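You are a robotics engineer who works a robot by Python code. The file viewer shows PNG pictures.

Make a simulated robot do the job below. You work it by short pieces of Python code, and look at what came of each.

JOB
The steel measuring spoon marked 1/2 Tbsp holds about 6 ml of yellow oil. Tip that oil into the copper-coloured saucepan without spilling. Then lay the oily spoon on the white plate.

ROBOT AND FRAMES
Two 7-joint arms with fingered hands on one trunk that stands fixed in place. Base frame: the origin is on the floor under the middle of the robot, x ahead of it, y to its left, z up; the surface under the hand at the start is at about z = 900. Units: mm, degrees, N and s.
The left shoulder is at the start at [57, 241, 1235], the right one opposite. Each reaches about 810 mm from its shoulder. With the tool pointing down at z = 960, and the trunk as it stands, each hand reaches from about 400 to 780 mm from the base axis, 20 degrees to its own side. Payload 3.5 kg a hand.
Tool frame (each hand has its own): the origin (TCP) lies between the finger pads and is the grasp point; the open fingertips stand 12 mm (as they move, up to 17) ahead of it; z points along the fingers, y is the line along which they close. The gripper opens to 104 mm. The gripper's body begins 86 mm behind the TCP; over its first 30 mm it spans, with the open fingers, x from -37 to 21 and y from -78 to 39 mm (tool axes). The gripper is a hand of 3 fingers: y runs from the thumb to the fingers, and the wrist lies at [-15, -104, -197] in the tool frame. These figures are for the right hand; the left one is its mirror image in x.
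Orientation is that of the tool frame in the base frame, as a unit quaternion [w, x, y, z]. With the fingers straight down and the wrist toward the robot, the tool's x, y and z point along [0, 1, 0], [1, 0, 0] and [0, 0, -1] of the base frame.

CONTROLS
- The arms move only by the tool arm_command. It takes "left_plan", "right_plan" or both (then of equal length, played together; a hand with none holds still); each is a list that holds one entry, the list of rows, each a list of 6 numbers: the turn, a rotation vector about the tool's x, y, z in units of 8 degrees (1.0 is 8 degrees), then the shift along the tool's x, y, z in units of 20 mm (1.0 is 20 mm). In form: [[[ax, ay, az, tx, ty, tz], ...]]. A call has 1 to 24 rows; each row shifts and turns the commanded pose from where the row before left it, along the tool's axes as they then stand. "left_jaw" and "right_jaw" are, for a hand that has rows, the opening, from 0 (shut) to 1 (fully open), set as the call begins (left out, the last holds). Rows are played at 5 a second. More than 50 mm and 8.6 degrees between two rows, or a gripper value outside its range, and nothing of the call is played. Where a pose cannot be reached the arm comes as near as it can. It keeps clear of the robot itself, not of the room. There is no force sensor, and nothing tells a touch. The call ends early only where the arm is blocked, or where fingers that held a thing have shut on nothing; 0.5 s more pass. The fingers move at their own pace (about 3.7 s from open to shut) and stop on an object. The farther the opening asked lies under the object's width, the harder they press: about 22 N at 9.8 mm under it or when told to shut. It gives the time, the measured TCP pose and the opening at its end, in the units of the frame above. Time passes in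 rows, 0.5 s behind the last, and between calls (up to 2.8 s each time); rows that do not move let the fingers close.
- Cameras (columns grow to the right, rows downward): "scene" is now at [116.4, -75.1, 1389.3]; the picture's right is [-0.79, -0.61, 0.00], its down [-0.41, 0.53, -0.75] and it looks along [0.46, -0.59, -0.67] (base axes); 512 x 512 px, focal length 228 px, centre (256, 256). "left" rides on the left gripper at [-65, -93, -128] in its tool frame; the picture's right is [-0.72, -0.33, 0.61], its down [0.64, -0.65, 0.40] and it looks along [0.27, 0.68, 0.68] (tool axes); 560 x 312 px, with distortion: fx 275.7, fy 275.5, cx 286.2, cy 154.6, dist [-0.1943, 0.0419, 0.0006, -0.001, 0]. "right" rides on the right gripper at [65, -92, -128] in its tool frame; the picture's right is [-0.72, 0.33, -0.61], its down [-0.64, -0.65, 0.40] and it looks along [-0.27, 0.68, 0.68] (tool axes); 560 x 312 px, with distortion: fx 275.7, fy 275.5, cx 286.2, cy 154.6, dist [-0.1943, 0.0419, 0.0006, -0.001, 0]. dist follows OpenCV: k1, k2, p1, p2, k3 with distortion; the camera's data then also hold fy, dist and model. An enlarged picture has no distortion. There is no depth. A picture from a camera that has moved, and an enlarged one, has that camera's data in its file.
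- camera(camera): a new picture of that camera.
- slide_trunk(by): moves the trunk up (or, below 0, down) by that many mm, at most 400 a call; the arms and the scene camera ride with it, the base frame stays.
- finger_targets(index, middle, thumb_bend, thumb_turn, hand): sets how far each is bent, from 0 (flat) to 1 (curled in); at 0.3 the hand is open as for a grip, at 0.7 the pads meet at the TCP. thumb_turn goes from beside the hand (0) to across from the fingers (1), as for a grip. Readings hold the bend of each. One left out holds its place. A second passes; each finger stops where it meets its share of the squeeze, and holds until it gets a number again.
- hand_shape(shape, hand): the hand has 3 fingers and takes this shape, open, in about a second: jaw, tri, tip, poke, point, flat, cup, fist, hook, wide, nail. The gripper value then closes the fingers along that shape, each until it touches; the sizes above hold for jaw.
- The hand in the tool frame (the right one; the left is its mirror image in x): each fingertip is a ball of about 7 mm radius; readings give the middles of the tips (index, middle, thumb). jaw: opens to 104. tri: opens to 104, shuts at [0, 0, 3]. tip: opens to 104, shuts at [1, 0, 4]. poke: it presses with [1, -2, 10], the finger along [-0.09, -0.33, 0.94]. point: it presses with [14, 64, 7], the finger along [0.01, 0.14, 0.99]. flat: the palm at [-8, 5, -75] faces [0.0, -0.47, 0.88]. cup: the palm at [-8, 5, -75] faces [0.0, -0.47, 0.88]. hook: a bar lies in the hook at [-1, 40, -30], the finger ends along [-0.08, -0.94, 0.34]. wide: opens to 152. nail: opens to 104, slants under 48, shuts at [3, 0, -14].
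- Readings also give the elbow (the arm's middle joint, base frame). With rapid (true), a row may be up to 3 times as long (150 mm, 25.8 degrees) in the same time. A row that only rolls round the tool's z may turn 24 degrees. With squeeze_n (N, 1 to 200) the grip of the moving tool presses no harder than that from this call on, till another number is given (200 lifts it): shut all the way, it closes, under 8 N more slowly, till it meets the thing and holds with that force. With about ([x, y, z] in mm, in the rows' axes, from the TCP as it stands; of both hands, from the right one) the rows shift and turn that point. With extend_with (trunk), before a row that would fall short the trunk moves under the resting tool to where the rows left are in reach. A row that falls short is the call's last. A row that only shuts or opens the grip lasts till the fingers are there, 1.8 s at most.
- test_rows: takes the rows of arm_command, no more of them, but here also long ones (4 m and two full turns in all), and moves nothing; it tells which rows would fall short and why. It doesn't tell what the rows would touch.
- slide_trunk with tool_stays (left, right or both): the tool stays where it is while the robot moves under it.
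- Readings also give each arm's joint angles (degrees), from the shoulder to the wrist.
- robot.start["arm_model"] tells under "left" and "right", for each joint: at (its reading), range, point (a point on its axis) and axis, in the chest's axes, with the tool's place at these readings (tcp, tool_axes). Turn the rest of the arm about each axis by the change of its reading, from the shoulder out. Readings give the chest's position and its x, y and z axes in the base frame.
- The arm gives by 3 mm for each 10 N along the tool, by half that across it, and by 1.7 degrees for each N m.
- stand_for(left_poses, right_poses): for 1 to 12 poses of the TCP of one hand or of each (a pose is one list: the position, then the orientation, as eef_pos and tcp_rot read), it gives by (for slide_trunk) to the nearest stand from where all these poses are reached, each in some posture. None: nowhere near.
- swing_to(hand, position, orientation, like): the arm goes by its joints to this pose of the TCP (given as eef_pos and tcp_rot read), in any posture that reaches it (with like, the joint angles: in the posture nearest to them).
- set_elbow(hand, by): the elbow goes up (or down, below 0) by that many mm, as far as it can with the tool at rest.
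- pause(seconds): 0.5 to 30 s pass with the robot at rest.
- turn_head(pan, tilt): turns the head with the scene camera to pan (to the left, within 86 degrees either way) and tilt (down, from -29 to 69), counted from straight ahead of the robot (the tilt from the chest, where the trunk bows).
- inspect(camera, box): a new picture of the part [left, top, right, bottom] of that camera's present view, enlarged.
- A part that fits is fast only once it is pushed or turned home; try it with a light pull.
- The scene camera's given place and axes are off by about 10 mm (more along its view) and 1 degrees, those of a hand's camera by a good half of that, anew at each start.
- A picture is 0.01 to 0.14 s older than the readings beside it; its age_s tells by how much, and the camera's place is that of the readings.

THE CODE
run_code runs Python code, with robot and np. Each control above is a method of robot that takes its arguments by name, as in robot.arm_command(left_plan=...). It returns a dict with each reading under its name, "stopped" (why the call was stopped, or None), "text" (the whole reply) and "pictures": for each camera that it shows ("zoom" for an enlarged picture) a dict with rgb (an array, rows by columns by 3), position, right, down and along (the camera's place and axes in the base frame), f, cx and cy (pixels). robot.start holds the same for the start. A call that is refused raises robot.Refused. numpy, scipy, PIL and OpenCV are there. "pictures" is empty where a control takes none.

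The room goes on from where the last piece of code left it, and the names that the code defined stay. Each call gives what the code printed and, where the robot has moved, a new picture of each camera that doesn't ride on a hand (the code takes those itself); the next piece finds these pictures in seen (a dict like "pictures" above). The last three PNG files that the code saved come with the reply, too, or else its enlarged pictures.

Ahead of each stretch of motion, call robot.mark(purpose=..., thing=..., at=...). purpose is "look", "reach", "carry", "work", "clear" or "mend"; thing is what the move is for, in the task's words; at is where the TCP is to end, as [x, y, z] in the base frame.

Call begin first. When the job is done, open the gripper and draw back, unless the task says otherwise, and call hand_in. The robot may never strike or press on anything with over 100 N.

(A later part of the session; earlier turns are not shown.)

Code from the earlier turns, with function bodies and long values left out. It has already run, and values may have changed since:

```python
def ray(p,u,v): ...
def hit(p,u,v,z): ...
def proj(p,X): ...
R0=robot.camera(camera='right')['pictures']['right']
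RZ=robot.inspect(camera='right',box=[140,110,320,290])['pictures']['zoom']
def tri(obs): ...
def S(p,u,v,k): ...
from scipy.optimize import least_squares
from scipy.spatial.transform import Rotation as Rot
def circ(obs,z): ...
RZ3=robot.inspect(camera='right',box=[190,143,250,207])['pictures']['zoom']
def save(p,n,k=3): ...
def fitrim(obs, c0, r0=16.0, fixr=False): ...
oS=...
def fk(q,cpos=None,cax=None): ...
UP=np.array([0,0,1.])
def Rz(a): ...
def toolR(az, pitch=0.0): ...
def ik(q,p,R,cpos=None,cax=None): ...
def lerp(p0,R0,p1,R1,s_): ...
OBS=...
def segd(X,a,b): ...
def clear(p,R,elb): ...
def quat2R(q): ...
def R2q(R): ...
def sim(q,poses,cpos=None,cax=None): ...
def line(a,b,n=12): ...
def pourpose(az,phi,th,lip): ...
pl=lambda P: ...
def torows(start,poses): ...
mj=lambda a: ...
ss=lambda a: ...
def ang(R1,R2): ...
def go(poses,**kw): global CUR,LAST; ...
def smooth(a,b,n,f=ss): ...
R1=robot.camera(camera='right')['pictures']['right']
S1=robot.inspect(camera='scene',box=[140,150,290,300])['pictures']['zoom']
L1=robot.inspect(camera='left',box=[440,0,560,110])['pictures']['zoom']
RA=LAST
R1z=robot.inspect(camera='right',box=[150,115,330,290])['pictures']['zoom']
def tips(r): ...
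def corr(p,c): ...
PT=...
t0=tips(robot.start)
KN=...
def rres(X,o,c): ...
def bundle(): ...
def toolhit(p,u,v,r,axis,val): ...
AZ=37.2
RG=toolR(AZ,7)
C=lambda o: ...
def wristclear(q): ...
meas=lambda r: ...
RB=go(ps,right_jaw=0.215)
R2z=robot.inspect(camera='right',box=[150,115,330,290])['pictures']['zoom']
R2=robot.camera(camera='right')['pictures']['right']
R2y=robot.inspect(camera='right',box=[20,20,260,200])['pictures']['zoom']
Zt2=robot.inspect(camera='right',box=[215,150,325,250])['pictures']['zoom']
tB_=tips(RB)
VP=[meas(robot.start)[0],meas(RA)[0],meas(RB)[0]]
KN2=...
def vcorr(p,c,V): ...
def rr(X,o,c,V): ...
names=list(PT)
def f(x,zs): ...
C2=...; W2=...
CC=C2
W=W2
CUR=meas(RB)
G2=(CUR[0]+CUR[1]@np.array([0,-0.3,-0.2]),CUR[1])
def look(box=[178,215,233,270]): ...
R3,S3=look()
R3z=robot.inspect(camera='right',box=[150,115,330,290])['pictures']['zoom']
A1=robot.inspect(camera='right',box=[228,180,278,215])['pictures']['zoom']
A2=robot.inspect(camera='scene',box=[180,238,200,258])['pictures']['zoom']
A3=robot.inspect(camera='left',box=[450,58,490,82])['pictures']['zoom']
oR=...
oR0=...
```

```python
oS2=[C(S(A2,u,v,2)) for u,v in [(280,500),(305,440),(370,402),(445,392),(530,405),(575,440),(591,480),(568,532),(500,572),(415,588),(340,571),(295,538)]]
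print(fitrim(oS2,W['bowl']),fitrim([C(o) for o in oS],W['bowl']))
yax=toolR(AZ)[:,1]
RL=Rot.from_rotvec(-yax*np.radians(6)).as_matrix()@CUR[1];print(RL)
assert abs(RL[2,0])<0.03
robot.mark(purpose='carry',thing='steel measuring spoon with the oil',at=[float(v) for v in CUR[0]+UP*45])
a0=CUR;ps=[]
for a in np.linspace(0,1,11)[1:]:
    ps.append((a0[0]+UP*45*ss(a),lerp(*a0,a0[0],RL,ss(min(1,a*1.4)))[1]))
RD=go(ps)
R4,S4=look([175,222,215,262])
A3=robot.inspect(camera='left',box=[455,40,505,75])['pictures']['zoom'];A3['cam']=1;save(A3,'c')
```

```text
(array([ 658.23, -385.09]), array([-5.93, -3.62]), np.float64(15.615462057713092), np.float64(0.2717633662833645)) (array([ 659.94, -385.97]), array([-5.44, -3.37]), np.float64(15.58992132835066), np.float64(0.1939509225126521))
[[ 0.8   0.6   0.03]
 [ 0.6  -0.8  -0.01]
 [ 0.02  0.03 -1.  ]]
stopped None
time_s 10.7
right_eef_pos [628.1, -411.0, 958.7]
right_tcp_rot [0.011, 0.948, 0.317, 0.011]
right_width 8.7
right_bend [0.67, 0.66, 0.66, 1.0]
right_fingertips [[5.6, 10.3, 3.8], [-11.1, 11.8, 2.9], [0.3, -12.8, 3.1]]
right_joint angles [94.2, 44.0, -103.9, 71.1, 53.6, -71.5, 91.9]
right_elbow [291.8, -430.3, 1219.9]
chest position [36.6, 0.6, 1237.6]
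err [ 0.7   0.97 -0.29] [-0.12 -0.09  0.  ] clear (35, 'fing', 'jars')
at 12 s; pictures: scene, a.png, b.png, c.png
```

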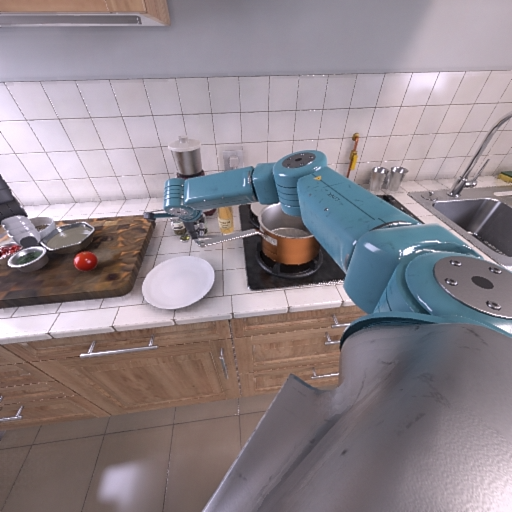

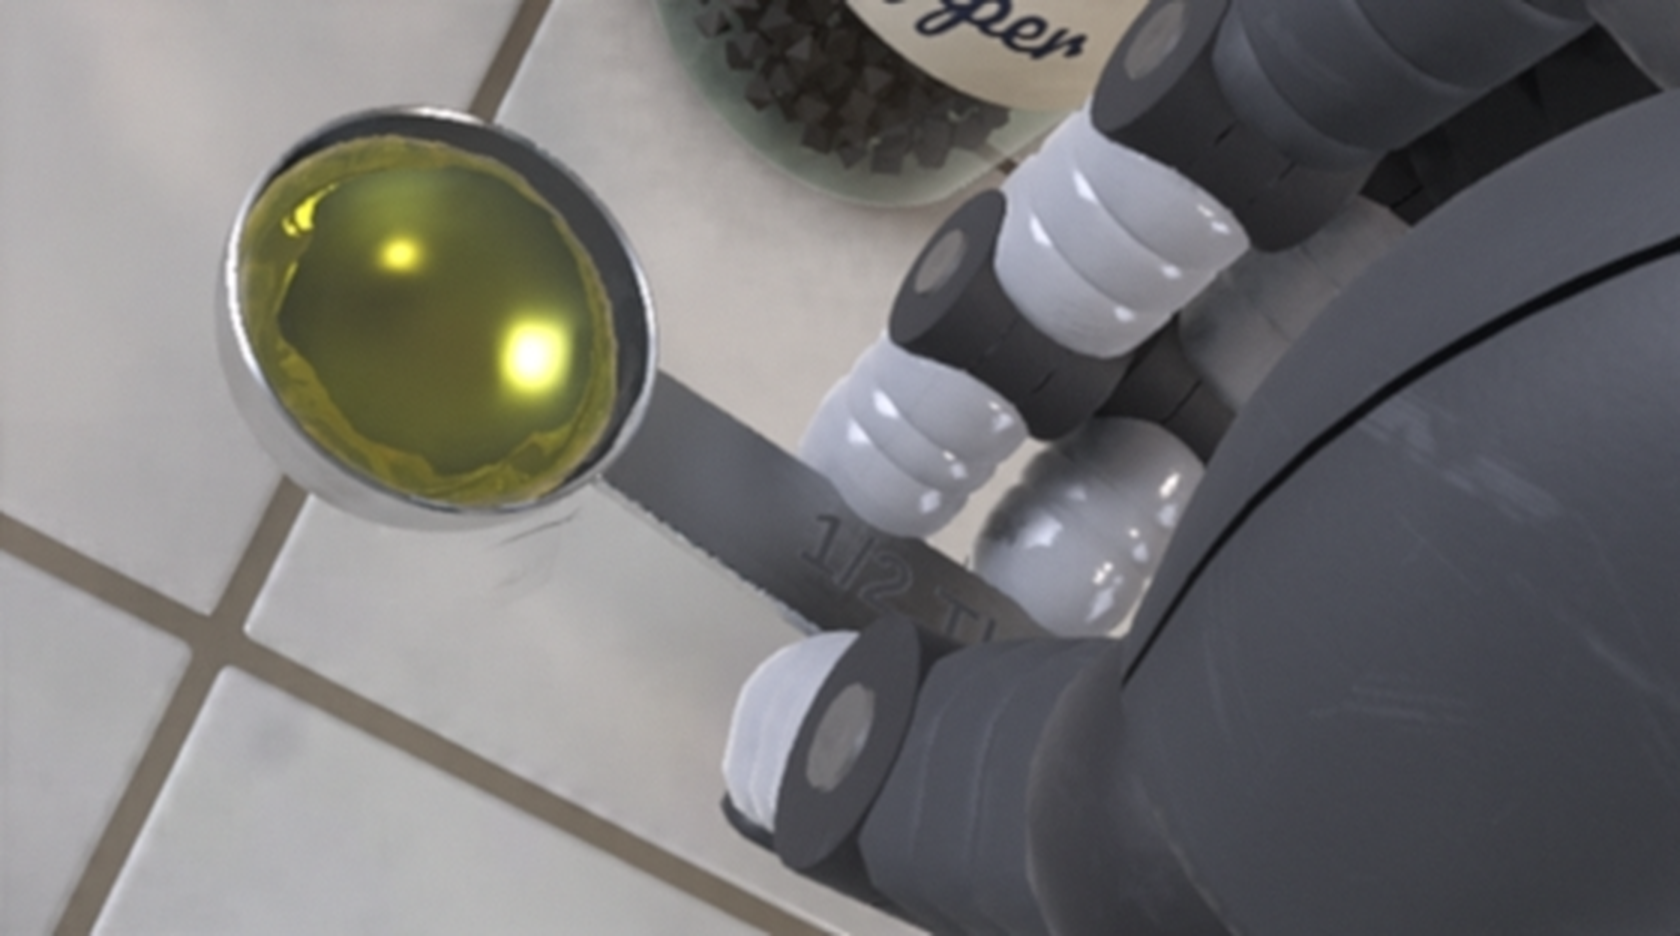

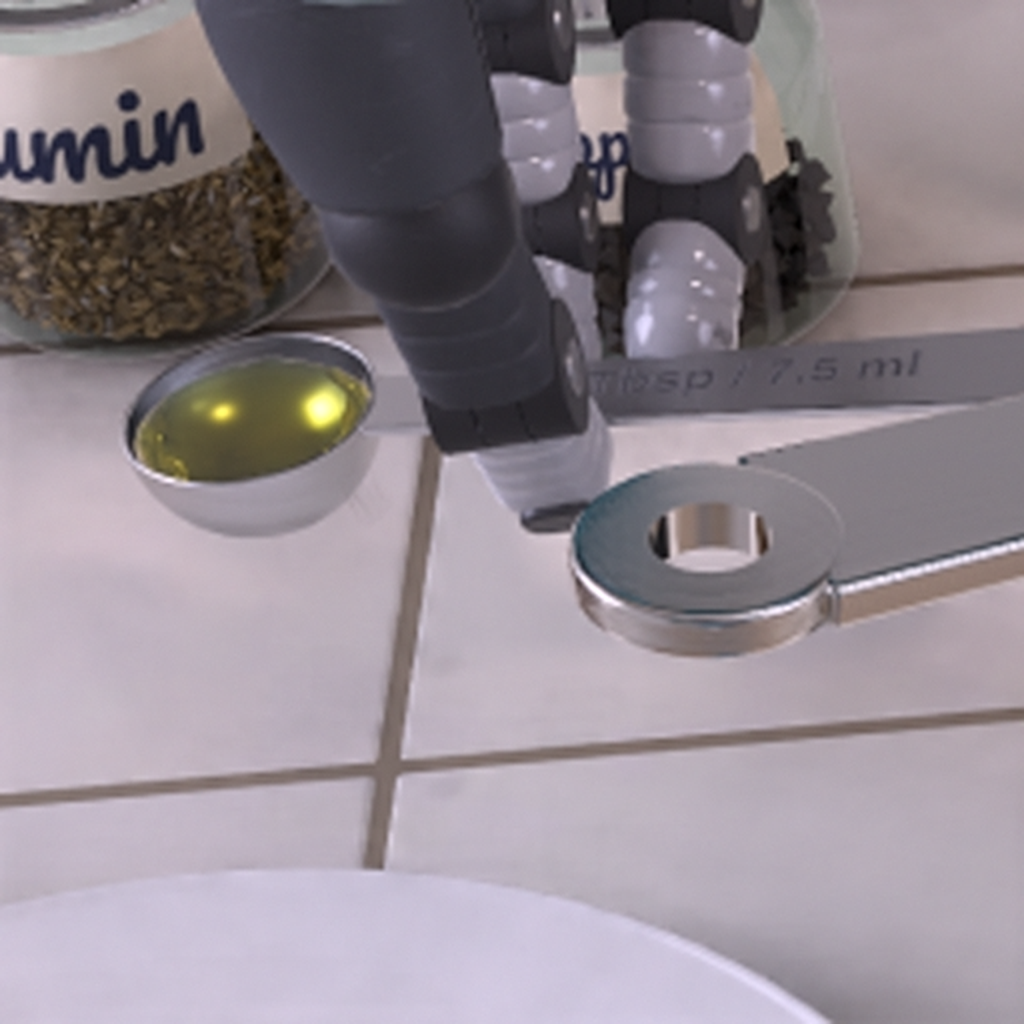

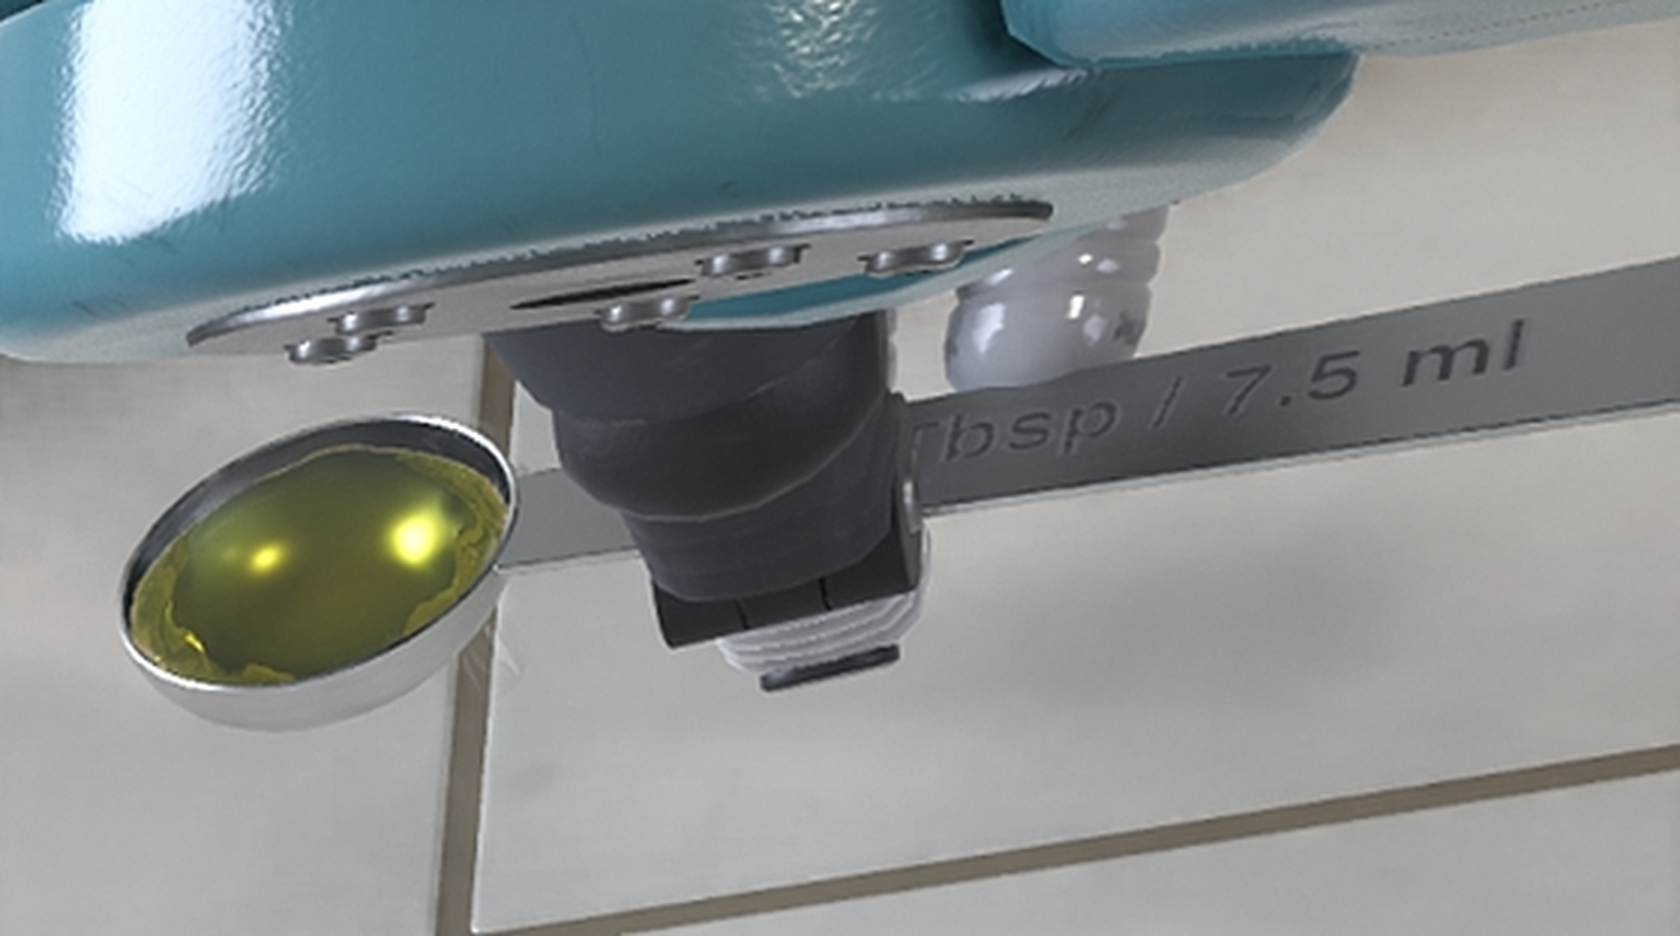

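```python
pD,RDm=meas(RD);cb=pD+RDm@np.array([41.5,-2.3,2.5])
oR=[C(S(R4,u,v,3)) for u,v in [(232,285),(252,198),(320,132),(420,108),(510,132),(590,192),(642,275),(654,350),(635,425),(590,480),(490,512),(410,500),(320,450),(258,370)]]
oS3=[C(S(S4,u,v,2)) for u,v in [(127,430),(148,386),(210,350),(290,335),(340,343),(368,365),(376,392),(352,437),(290,472),(210,486),(160,477),(135,456)]]
oL3=[C(S(A3,u,v,3)) for u,v in [(120,608),(145,540),(220,470),(300,432),(400,413),(470,428),(505,460),(514,500),(490,575),(420,635),(330,675),(240,688),(170,677),(132,647)]]
Rh=toolR(AZ)
for o in (oR,oS3,oL3):
    r=fitrim(o,cb);print(r,'lean toward bowl tip / toward fingers',r[1]@Rh[:2,0],r[1]@Rh[:2,1])
print(cb,RDm.T@(tri([C(S(R4,443,310,3)),C(S(S4,251.5,410.5,2)),C(S(A3,317,550.5,3))])[0]-pD))
```

```text
(array([ 658.69, -382.55]), array([2.75, 1.27]), np.float64(15.421497291010672), np.float64(0.15774476919170155)) lean toward bowl tip / toward fingers 2.9565329170506995 0.6540736145317568
(array([ 656.8 , -383.32]), array([1.66, 1.59]), np.float64(15.485586622105293), np.float64(0.19874143772786468)) lean toward bowl tip / toward fingers 2.281858668694519 -0.26202063025126304
(array([ 658.2 , -383.94]), array([2.08, 1.74]), np.float64(15.708098327578579), np.float64(0.28532796459941423)) lean toward bowl tip / toward fingers 2.7103949110336694 -0.12662058861543712
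[ 659.93 -384.23  956.71] [40.95 -2.56  4.9 ]
at 12 s; pictures: none, as the robot has not moved
```

```python
PAN=np.array([374,-560,1054.]);BOWL=np.array([41,-2.5,4.9])
OBS['pan']=np.array([PAN+[96*np.cos(a),96*np.sin(a),-h] for a in np.linspace(0,6.28,60) for h in(0,30,60,100)])
OBS['bottle']=np.array([[630+r*np.cos(a),-545+r*np.sin(a),z] for a in np.linspace(0,6.28,12) for r,z in((25,930),(25,970),(25,1020),(14,1082))])
RL2=Rot.from_rotvec(yax*np.radians(3.2)).as_matrix()@CUR[1];print(RL2)
def spoonclear(ps): return min((round(min(segd(X,p+R@np.array([-78,0,0]),p+R@BOWL)-8,np.linalg.norm(X-p-R@BOWL,axis=1).min()-16)),o) for p,R in ps for o,X in OBS.items())
a0=CUR;b0=a0[0]+a0[1]@BOWL;b1=np.array([610,-410,1098.]);ps=[]
for a in np.linspace(0,1,17)[1:]:
    u=ss(a);R=Rz(14*u*u)@lerp(*a0,a0[0],RL2,ss(min(1,a*3)))[1]
    b=b0+(b1-b0)*np.array([u*u,u*u,u]);ps.append((b-R@BOWL,R))
print(spoonclear(ps),sim(RD['right_joint angles'],ps))
robot.mark(purpose='carry',thing='steel measuring spoon with the oil',at=[float(v) for v in ps[-1][0]])
RE=go(ps)
def look2(r,w=22):
    p,R=meas(r);sc=robot.camera(camera='scene')['pictures']['scene'];sc['cam']=0
    u,v=proj(corr(sc,CC),p+R@np.array([20,0,0]));return look([int(u-w),int(v-w),int(u+w),int(v+w)])
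R5,S5=look2(RE)
```

```text
[[ 0.8   0.6   0.07]
 [ 0.6  -0.8   0.02]
 [ 0.07  0.03 -1.  ]]
(65, 'jars') (array([109.59,  61.82, -98.43,  87.89,  62.3 , -74.83,  69.75]), array([ 220.31, -492.32, 1271.05]), (35, 'fing', 'jars'), np.float64(0.001))
stopped None
time_s 15.3
right_eef_pos [585.4, -442.9, 1098.0]
right_tcp_rot [-0.004, 0.902, 0.429, 0.038]
right_width 8.7
right_bend [0.67, 0.66, 0.67, 1.0]
right_fingertips [[5.6, 10.3, 3.8], [-11.1, 11.8, 2.9], [-0.1, -12.5, 3.7]]
right_joint angles [108.8, 61.9, -97.6, 88.3, 62.0, -75.1, 70.1]
right_elbow [221.3, -493.5, 1270.1]
chest position [36.4, -0.1, 1238.2]
err [-0.48  0.65 -2.03] [0.   0.04 0.07] clear (63, 'fing', 'bottle')
at 15 s; pictures: scene, a.png, b.png
```

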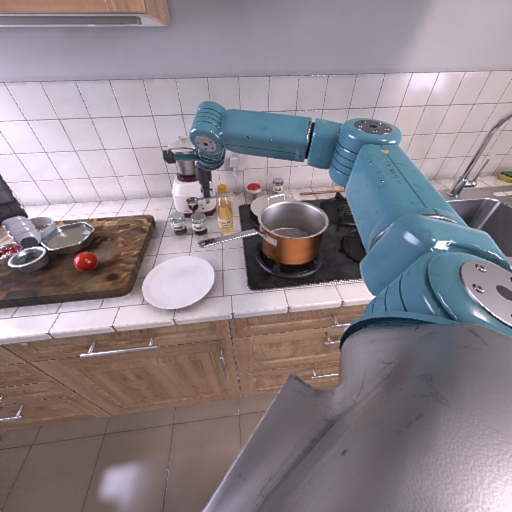

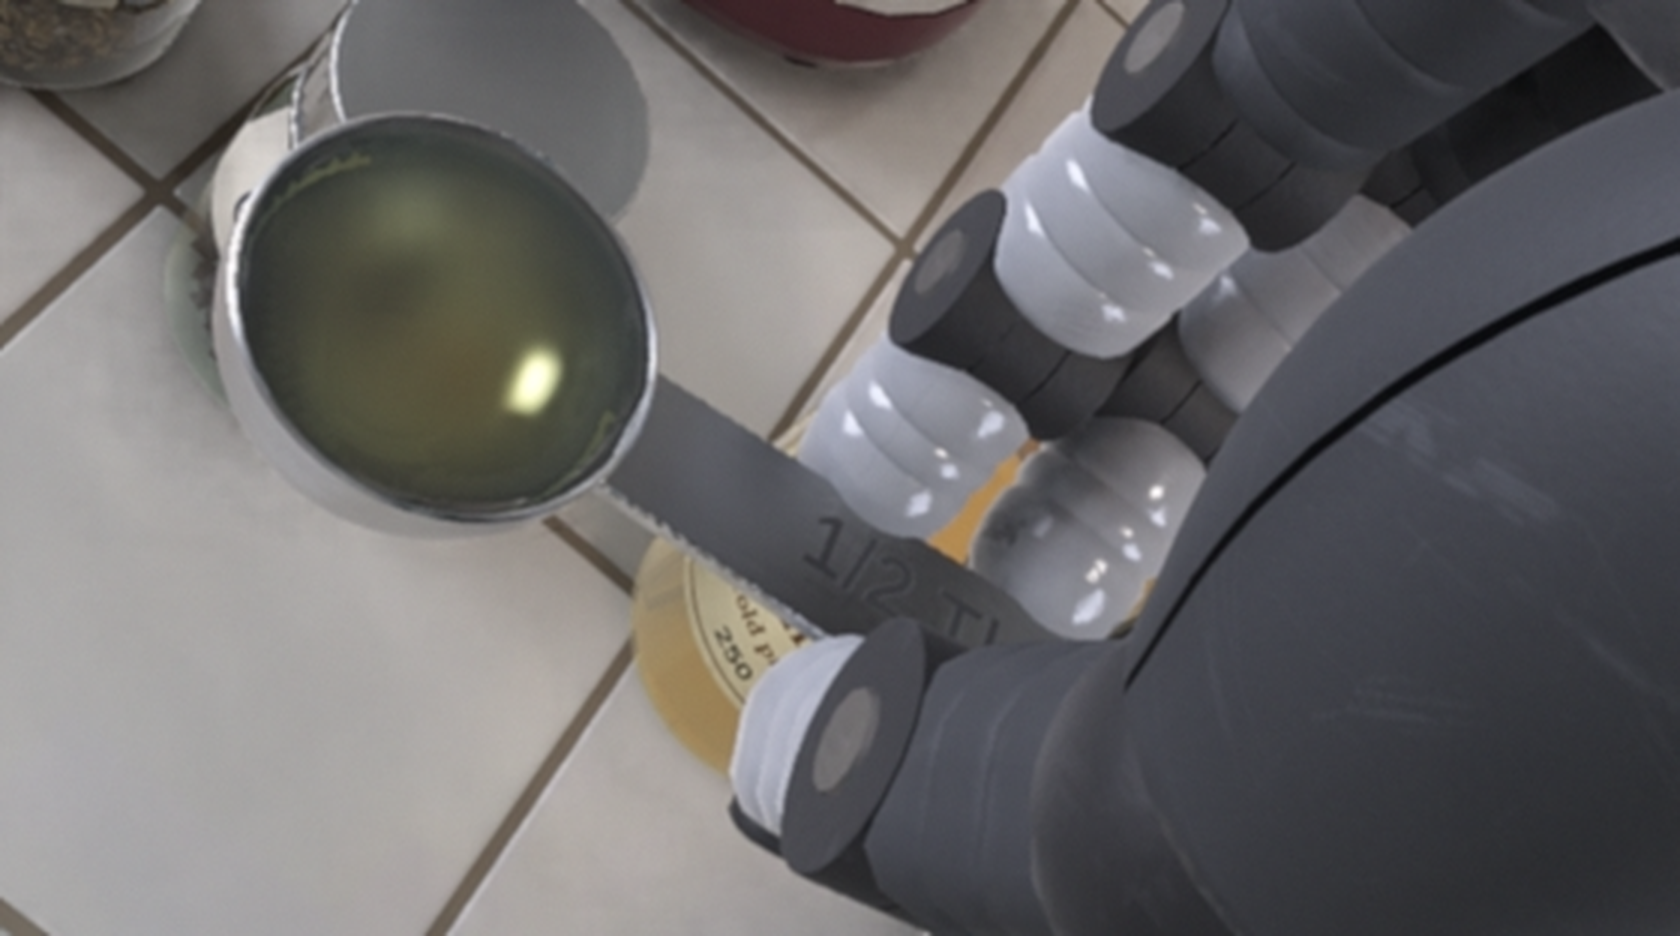

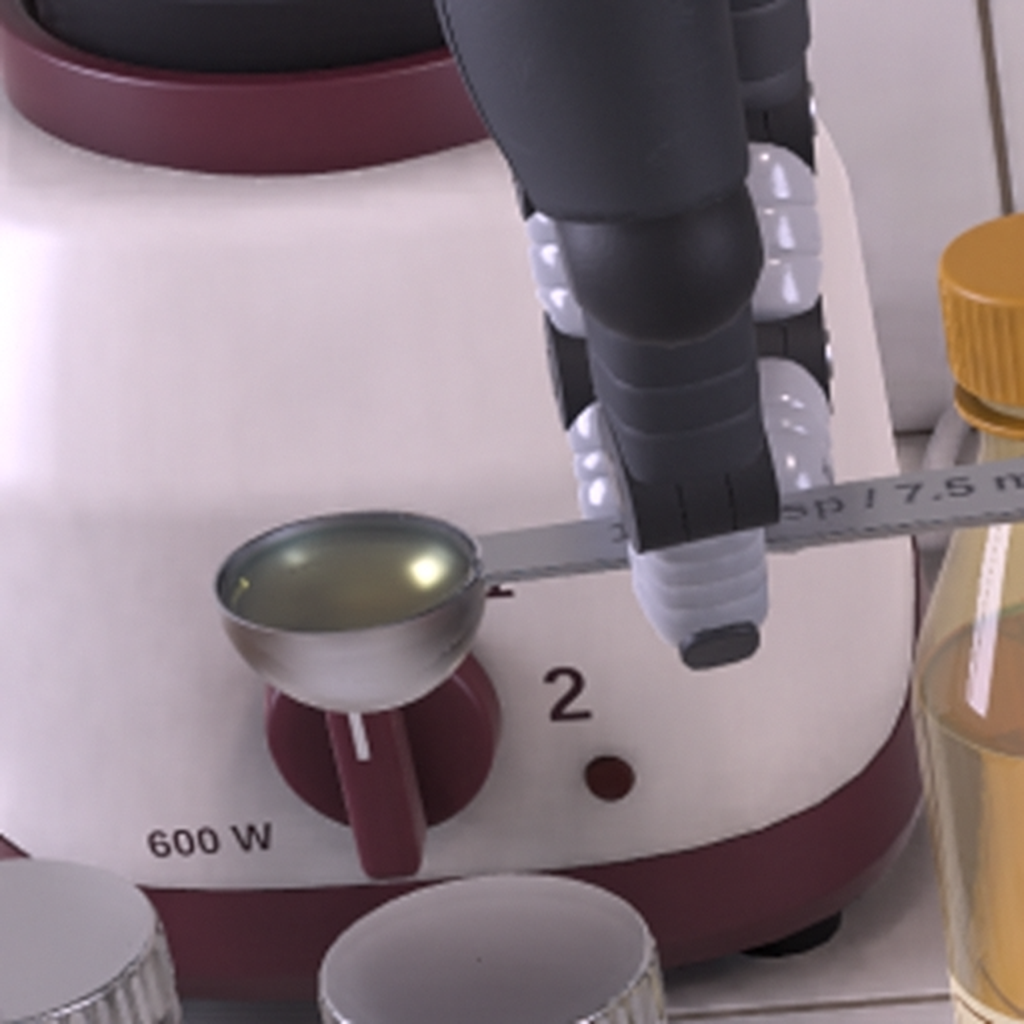

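```python
pE,REm=meas(RE);cb=pE+REm@BOWL
oR=[C(S(R5,u,v,3)) for u,v in [(233,290),(253,205),(320,140),(420,115),(510,139),(590,198),(642,280),(653,355),(635,430),(590,486),(490,519),(410,506),(320,456),(258,376)]]
oS3=[C(S(S5,u,v,2)) for u,v in [(217,585),(236,552),(290,524),(370,511),(440,521),(472,540),(481,560),(462,592),(400,620),(320,631),(260,624),(227,606)]]
Rh=toolR(AZ+14)
for o in (oR,oS3):
    r=fitrim(o,cb);print(r,r[1]@Rh[:2,0],r[1]@Rh[:2,1])
X=tri([C(S(S1,108,398,2)),C(S(L1,385,452,3))]);print(X,meas(RA)[1].T@(X[0]-meas(RA)[0]))
AZP=108
dP=toolR(AZP)[:,0];yP=toolR(AZP)[:,1]
LIP0=np.array([374,-562,1095.])
a0=CUR;b0=a0[0]+a0[1]@BOWL;b1=LIP0-dP*15.5;carry=[]
for a in np.linspace(0,1,25)[1:]:
    u=ss(a);R=Rz((AZP-AZ-14)*u)@a0[1];carry.append((b0+(b1-b0)*u-R@BOWL,R))
RP=carry[-1][1];LIPT=RP.T@(LIP0-carry[-1][0])
def tip(th,drop=28):
    R=Rot.from_rotvec(-yP*np.radians(th)).as_matrix()@RP
    return LIP0-UP*drop*ss(min(1,th/50))-R@LIPT,R
pour=[tip(t) for t in np.linspace(0,110,15)[1:]]
r1=sim(RE['right_joint angles'],carry);print(spoonclear(carry),r1);print(spoonclear(pour),sim(r1[0],pour),pour[-1])
print(robot.test_rows(right_plan=[torows(CUR,carry[2::3]+pour)])['text'])
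```

```text
(array([ 611.54, -411.43]), array([ 0.26, -0.8 ]), np.float64(15.868908573912584), np.float64(0.17070293265906145)) -0.46608725492001557 0.7040424753592897
(array([ 612.6 , -410.76]), array([ 0.29, -1.24]), np.float64(15.469209804960169), np.float64(0.17012853075320322)) -0.7836141618864395 1.000599181183178
(array([ 589.72, -292.34, 1130.36]), array([0.15, 0.15])) [  68.64 -107.   -148.36]
(27, 'pan') (array([112.85,  95.11, -93.66,  72.49, 112.28, -74.93, -40.26]), array([  58.73, -542.86, 1234.34]), (33, 'thumb', 'pan'), np.float64(0.001))
(42, 'pan') (array([ 108.66,  106.31, -140.78,  137.53,  -51.47,  -78.35,   16.04]), array([  -4.17, -534.47, 1199.08]), (17, 'knuck', 'pan'), np.float64(0.001)) (array([ 369.53, -541.04, 1119.64]), array([[ 0.09,  0.94,  0.32],
       [-0.26,  0.33, -0.91],
       [-0.96, -0.  ,  0.27]]))
every row is in reach
right fingertips at the last pose, as now bent (base frame): [[381.0, -543.0, 1114.0], [381.0, -537.0, 1130.0], [359.0, -548.0, 1120.0]]
at 15 s; pictures: scene
```

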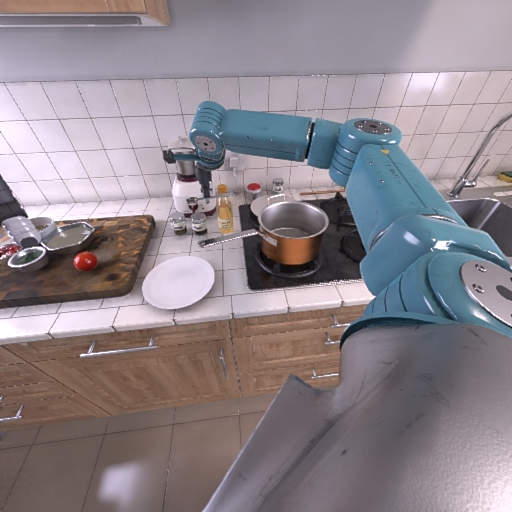

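```python
AZP=103
dP=toolR(AZP)[:,0];yP=toolR(AZP)[:,1]
LIP0=np.array([372,-562,1096.])
a0=CUR;b0=a0[0]+a0[1]@BOWL;b1=LIP0-dP*15.5;carry=[]
for a in np.linspace(0,1,25)[1:]:
    u=ss(a);R=Rz((AZP-AZ-14)*u)@a0[1];carry.append((b0+(b1-b0)*u-R@BOWL,R))
RP=carry[-1][1];LIPT=RP.T@(LIP0-carry[-1][0])
robot.mark(purpose='carry',thing='steel measuring spoon with the oil',at=[float(v) for v in carry[-1][0]])
RF=go(carry)
R6,S6=look2(RF,50)
R6f=robot.camera(camera='right')['pictures']['right'];R6f['cam']=2;save(R6f,'c')
pour=[tip(t,24) for t in np.linspace(0,108,15)[1:]]
print(spoonclear(pour),sim(RF['right_joint angles'],pour))
print(robot.test_rows(right_plan=[torows(CUR,pour)])['text'])
```

```text
stopped None
time_s 20.3
right_eef_pos [386.6, -617.0, 1096.9]
right_tcp_rot [-0.02, 0.624, 0.78, 0.03]
right_width 7.1
right_bend [0.68, 0.66, 0.68, 1.0]
right_fingertips [[5.6, 10.3, 3.8], [-11.4, 11.6, 4.2], [0.4, -13.0, 5.0]]
right_joint angles [114.5, 98.0, -93.7, 77.1, 108.4, -73.5, -33.4]
right_elbow [48.0, -544.3, 1227.9]
chest position [37.4, -0.3, 1236.4]
err [-0.34 -0.2  -1.13] [ 0.21 -0.15  0.07] clear (44, 'thumb', 'pan')
(43, 'pan') (array([  97.39,   99.86, -129.02,  138.96,  -43.03,  -88.3 ,   15.65]), array([  27.35, -540.87, 1216.78]), (26, 'body', 'pan'), np.float64(0.001))
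every row is in reach
right fingertips at the last pose, as now bent (base frame): [[381.0, -546.0, 1120.0], [382.0, -541.0, 1136.0], [358.0, -550.0, 1125.0]]
at 21 s; pictures: scene, a.png, b.png, c.png
```

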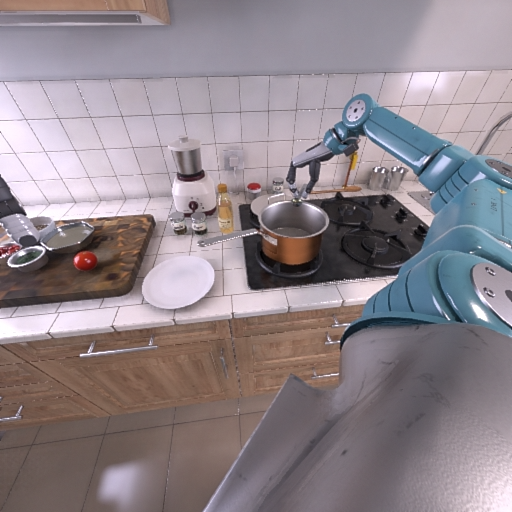

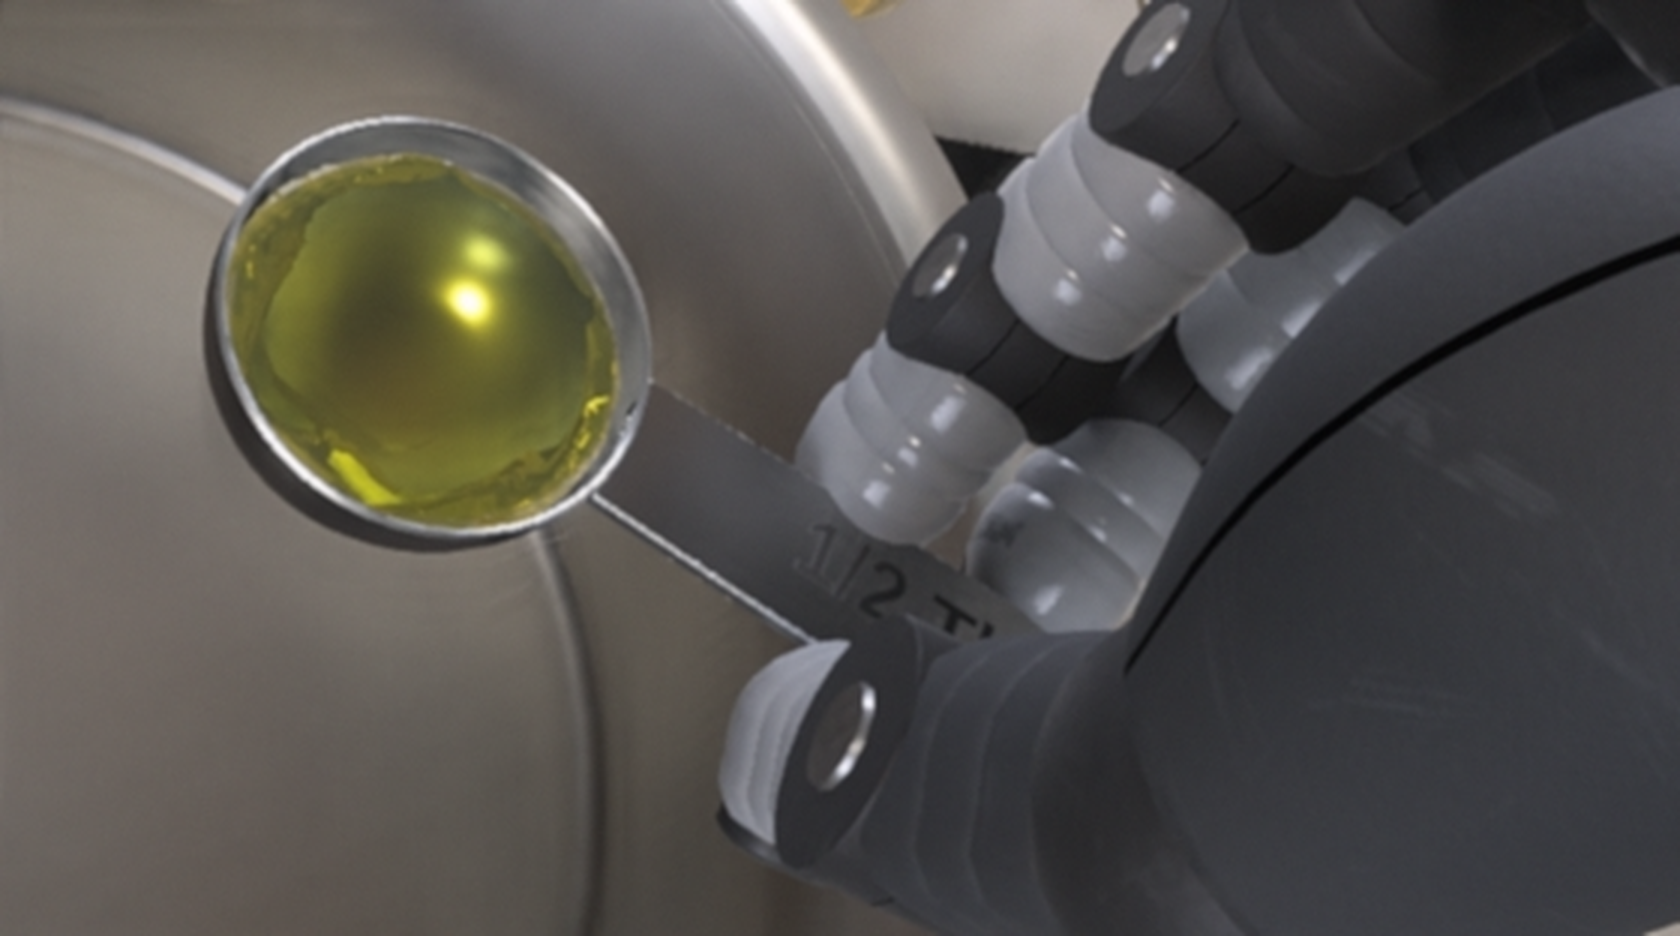

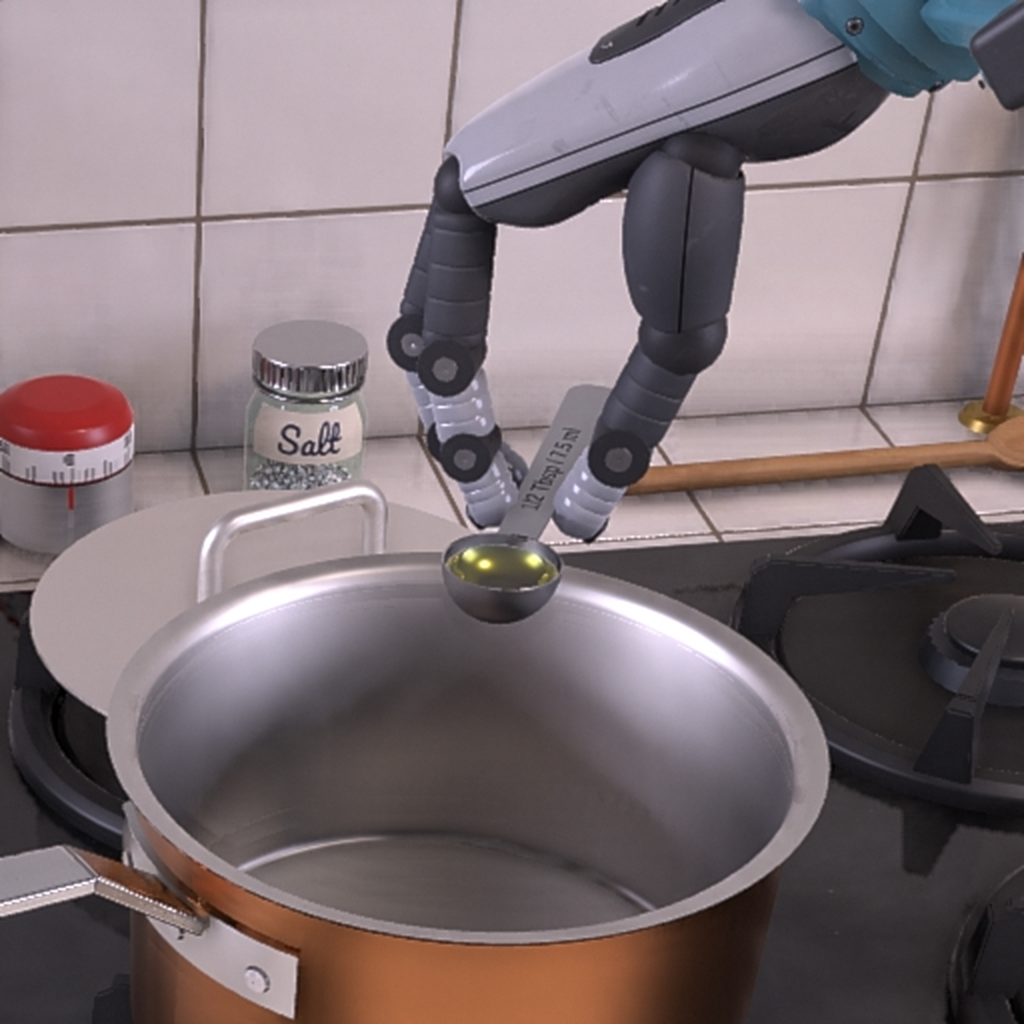

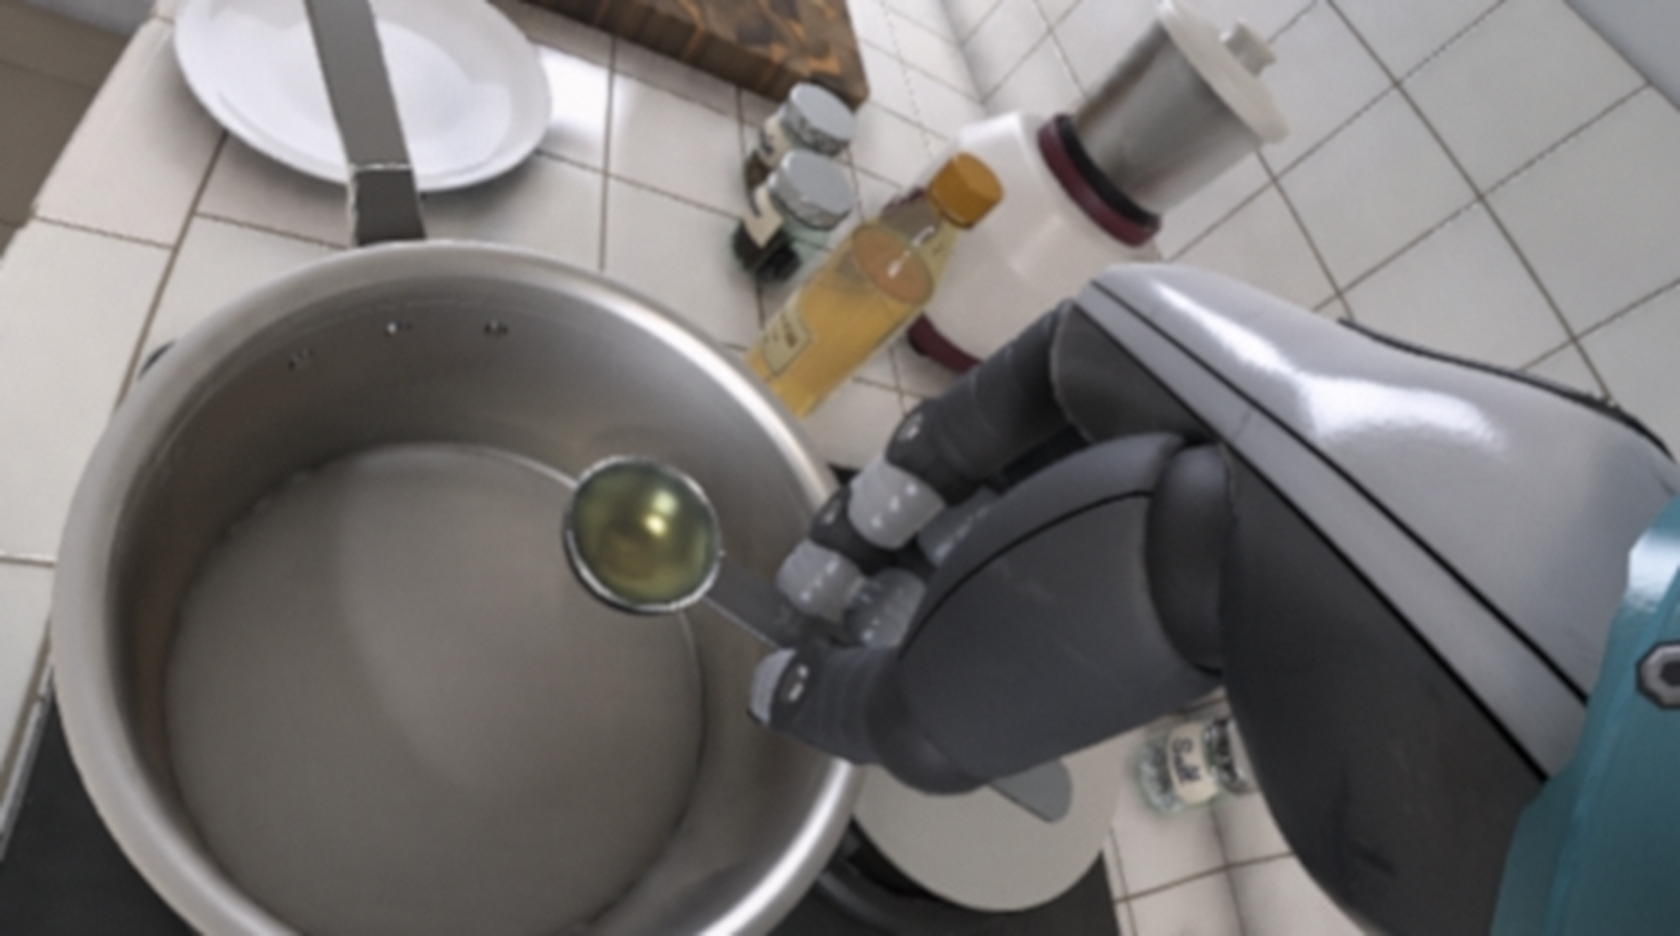

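```python
c=circ([C(S(R6f,u,v,3)) for u,v in [(54,620),(100,420),(240,300),(450,240),(650,298),(790,412),(850,810),(100,830)]],1054);print(c)
assert np.linalg.norm(c[0][:2]-LIP0[:2])<12
pour=[tip(108*ss(a),26) for a in np.linspace(0,1,25)[1:]]
print(sim(RF['right_joint angles'],pour))
robot.mark(purpose='work',thing='tip the oil into the copper-coloured saucepan',at=[float(v) for v in pour[-1][0]])
RGd=go(pour)
R7,S7=look2(RGd,50)
R7f=robot.camera(camera='right')['pictures']['right'];R7f['cam']=2;save(R7f,'c')
```

```text
(array([ 372.48, -565.41,   96.89]), np.float64(1.4477650535225877))
(array([  97.32,   99.57, -129.44,  138.71,  -43.29,  -88.59,   16.01]), array([  28.72, -541.  , 1216.68]), (24, 'knuck', 'pan'), np.float64(0.001))
stopped stopped in row 17 (right hand): the held thing left the tool; the commanded pose is now the measured one
time_s 24.8
right_eef_pos [376.5, -567.4, 1123.7]
right_tcp_rot [0.502, 0.478, 0.609, -0.385]
right_width 0.4
right_bend [0.7, 0.7, 0.7, 1.0]
right_fingertips [[5.8, 5.7, 3.8], [-11.4, 5.7, 3.6], [0.2, -5.0, 2.6]]
right_joint angles [106.0, 111.0, -112.3, 141.6, -4.9, -69.4, 9.7]
right_elbow [-20.0, -531.6, 1208.2]
chest position [37.2, -0.3, 1236.9]
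err [  6.71 -24.87   0.35] [ 0.25 25.4   0.79] clear (42, 'cam', 'pan')
at 25 s; pictures: scene, a.png, b.png, c.png
```

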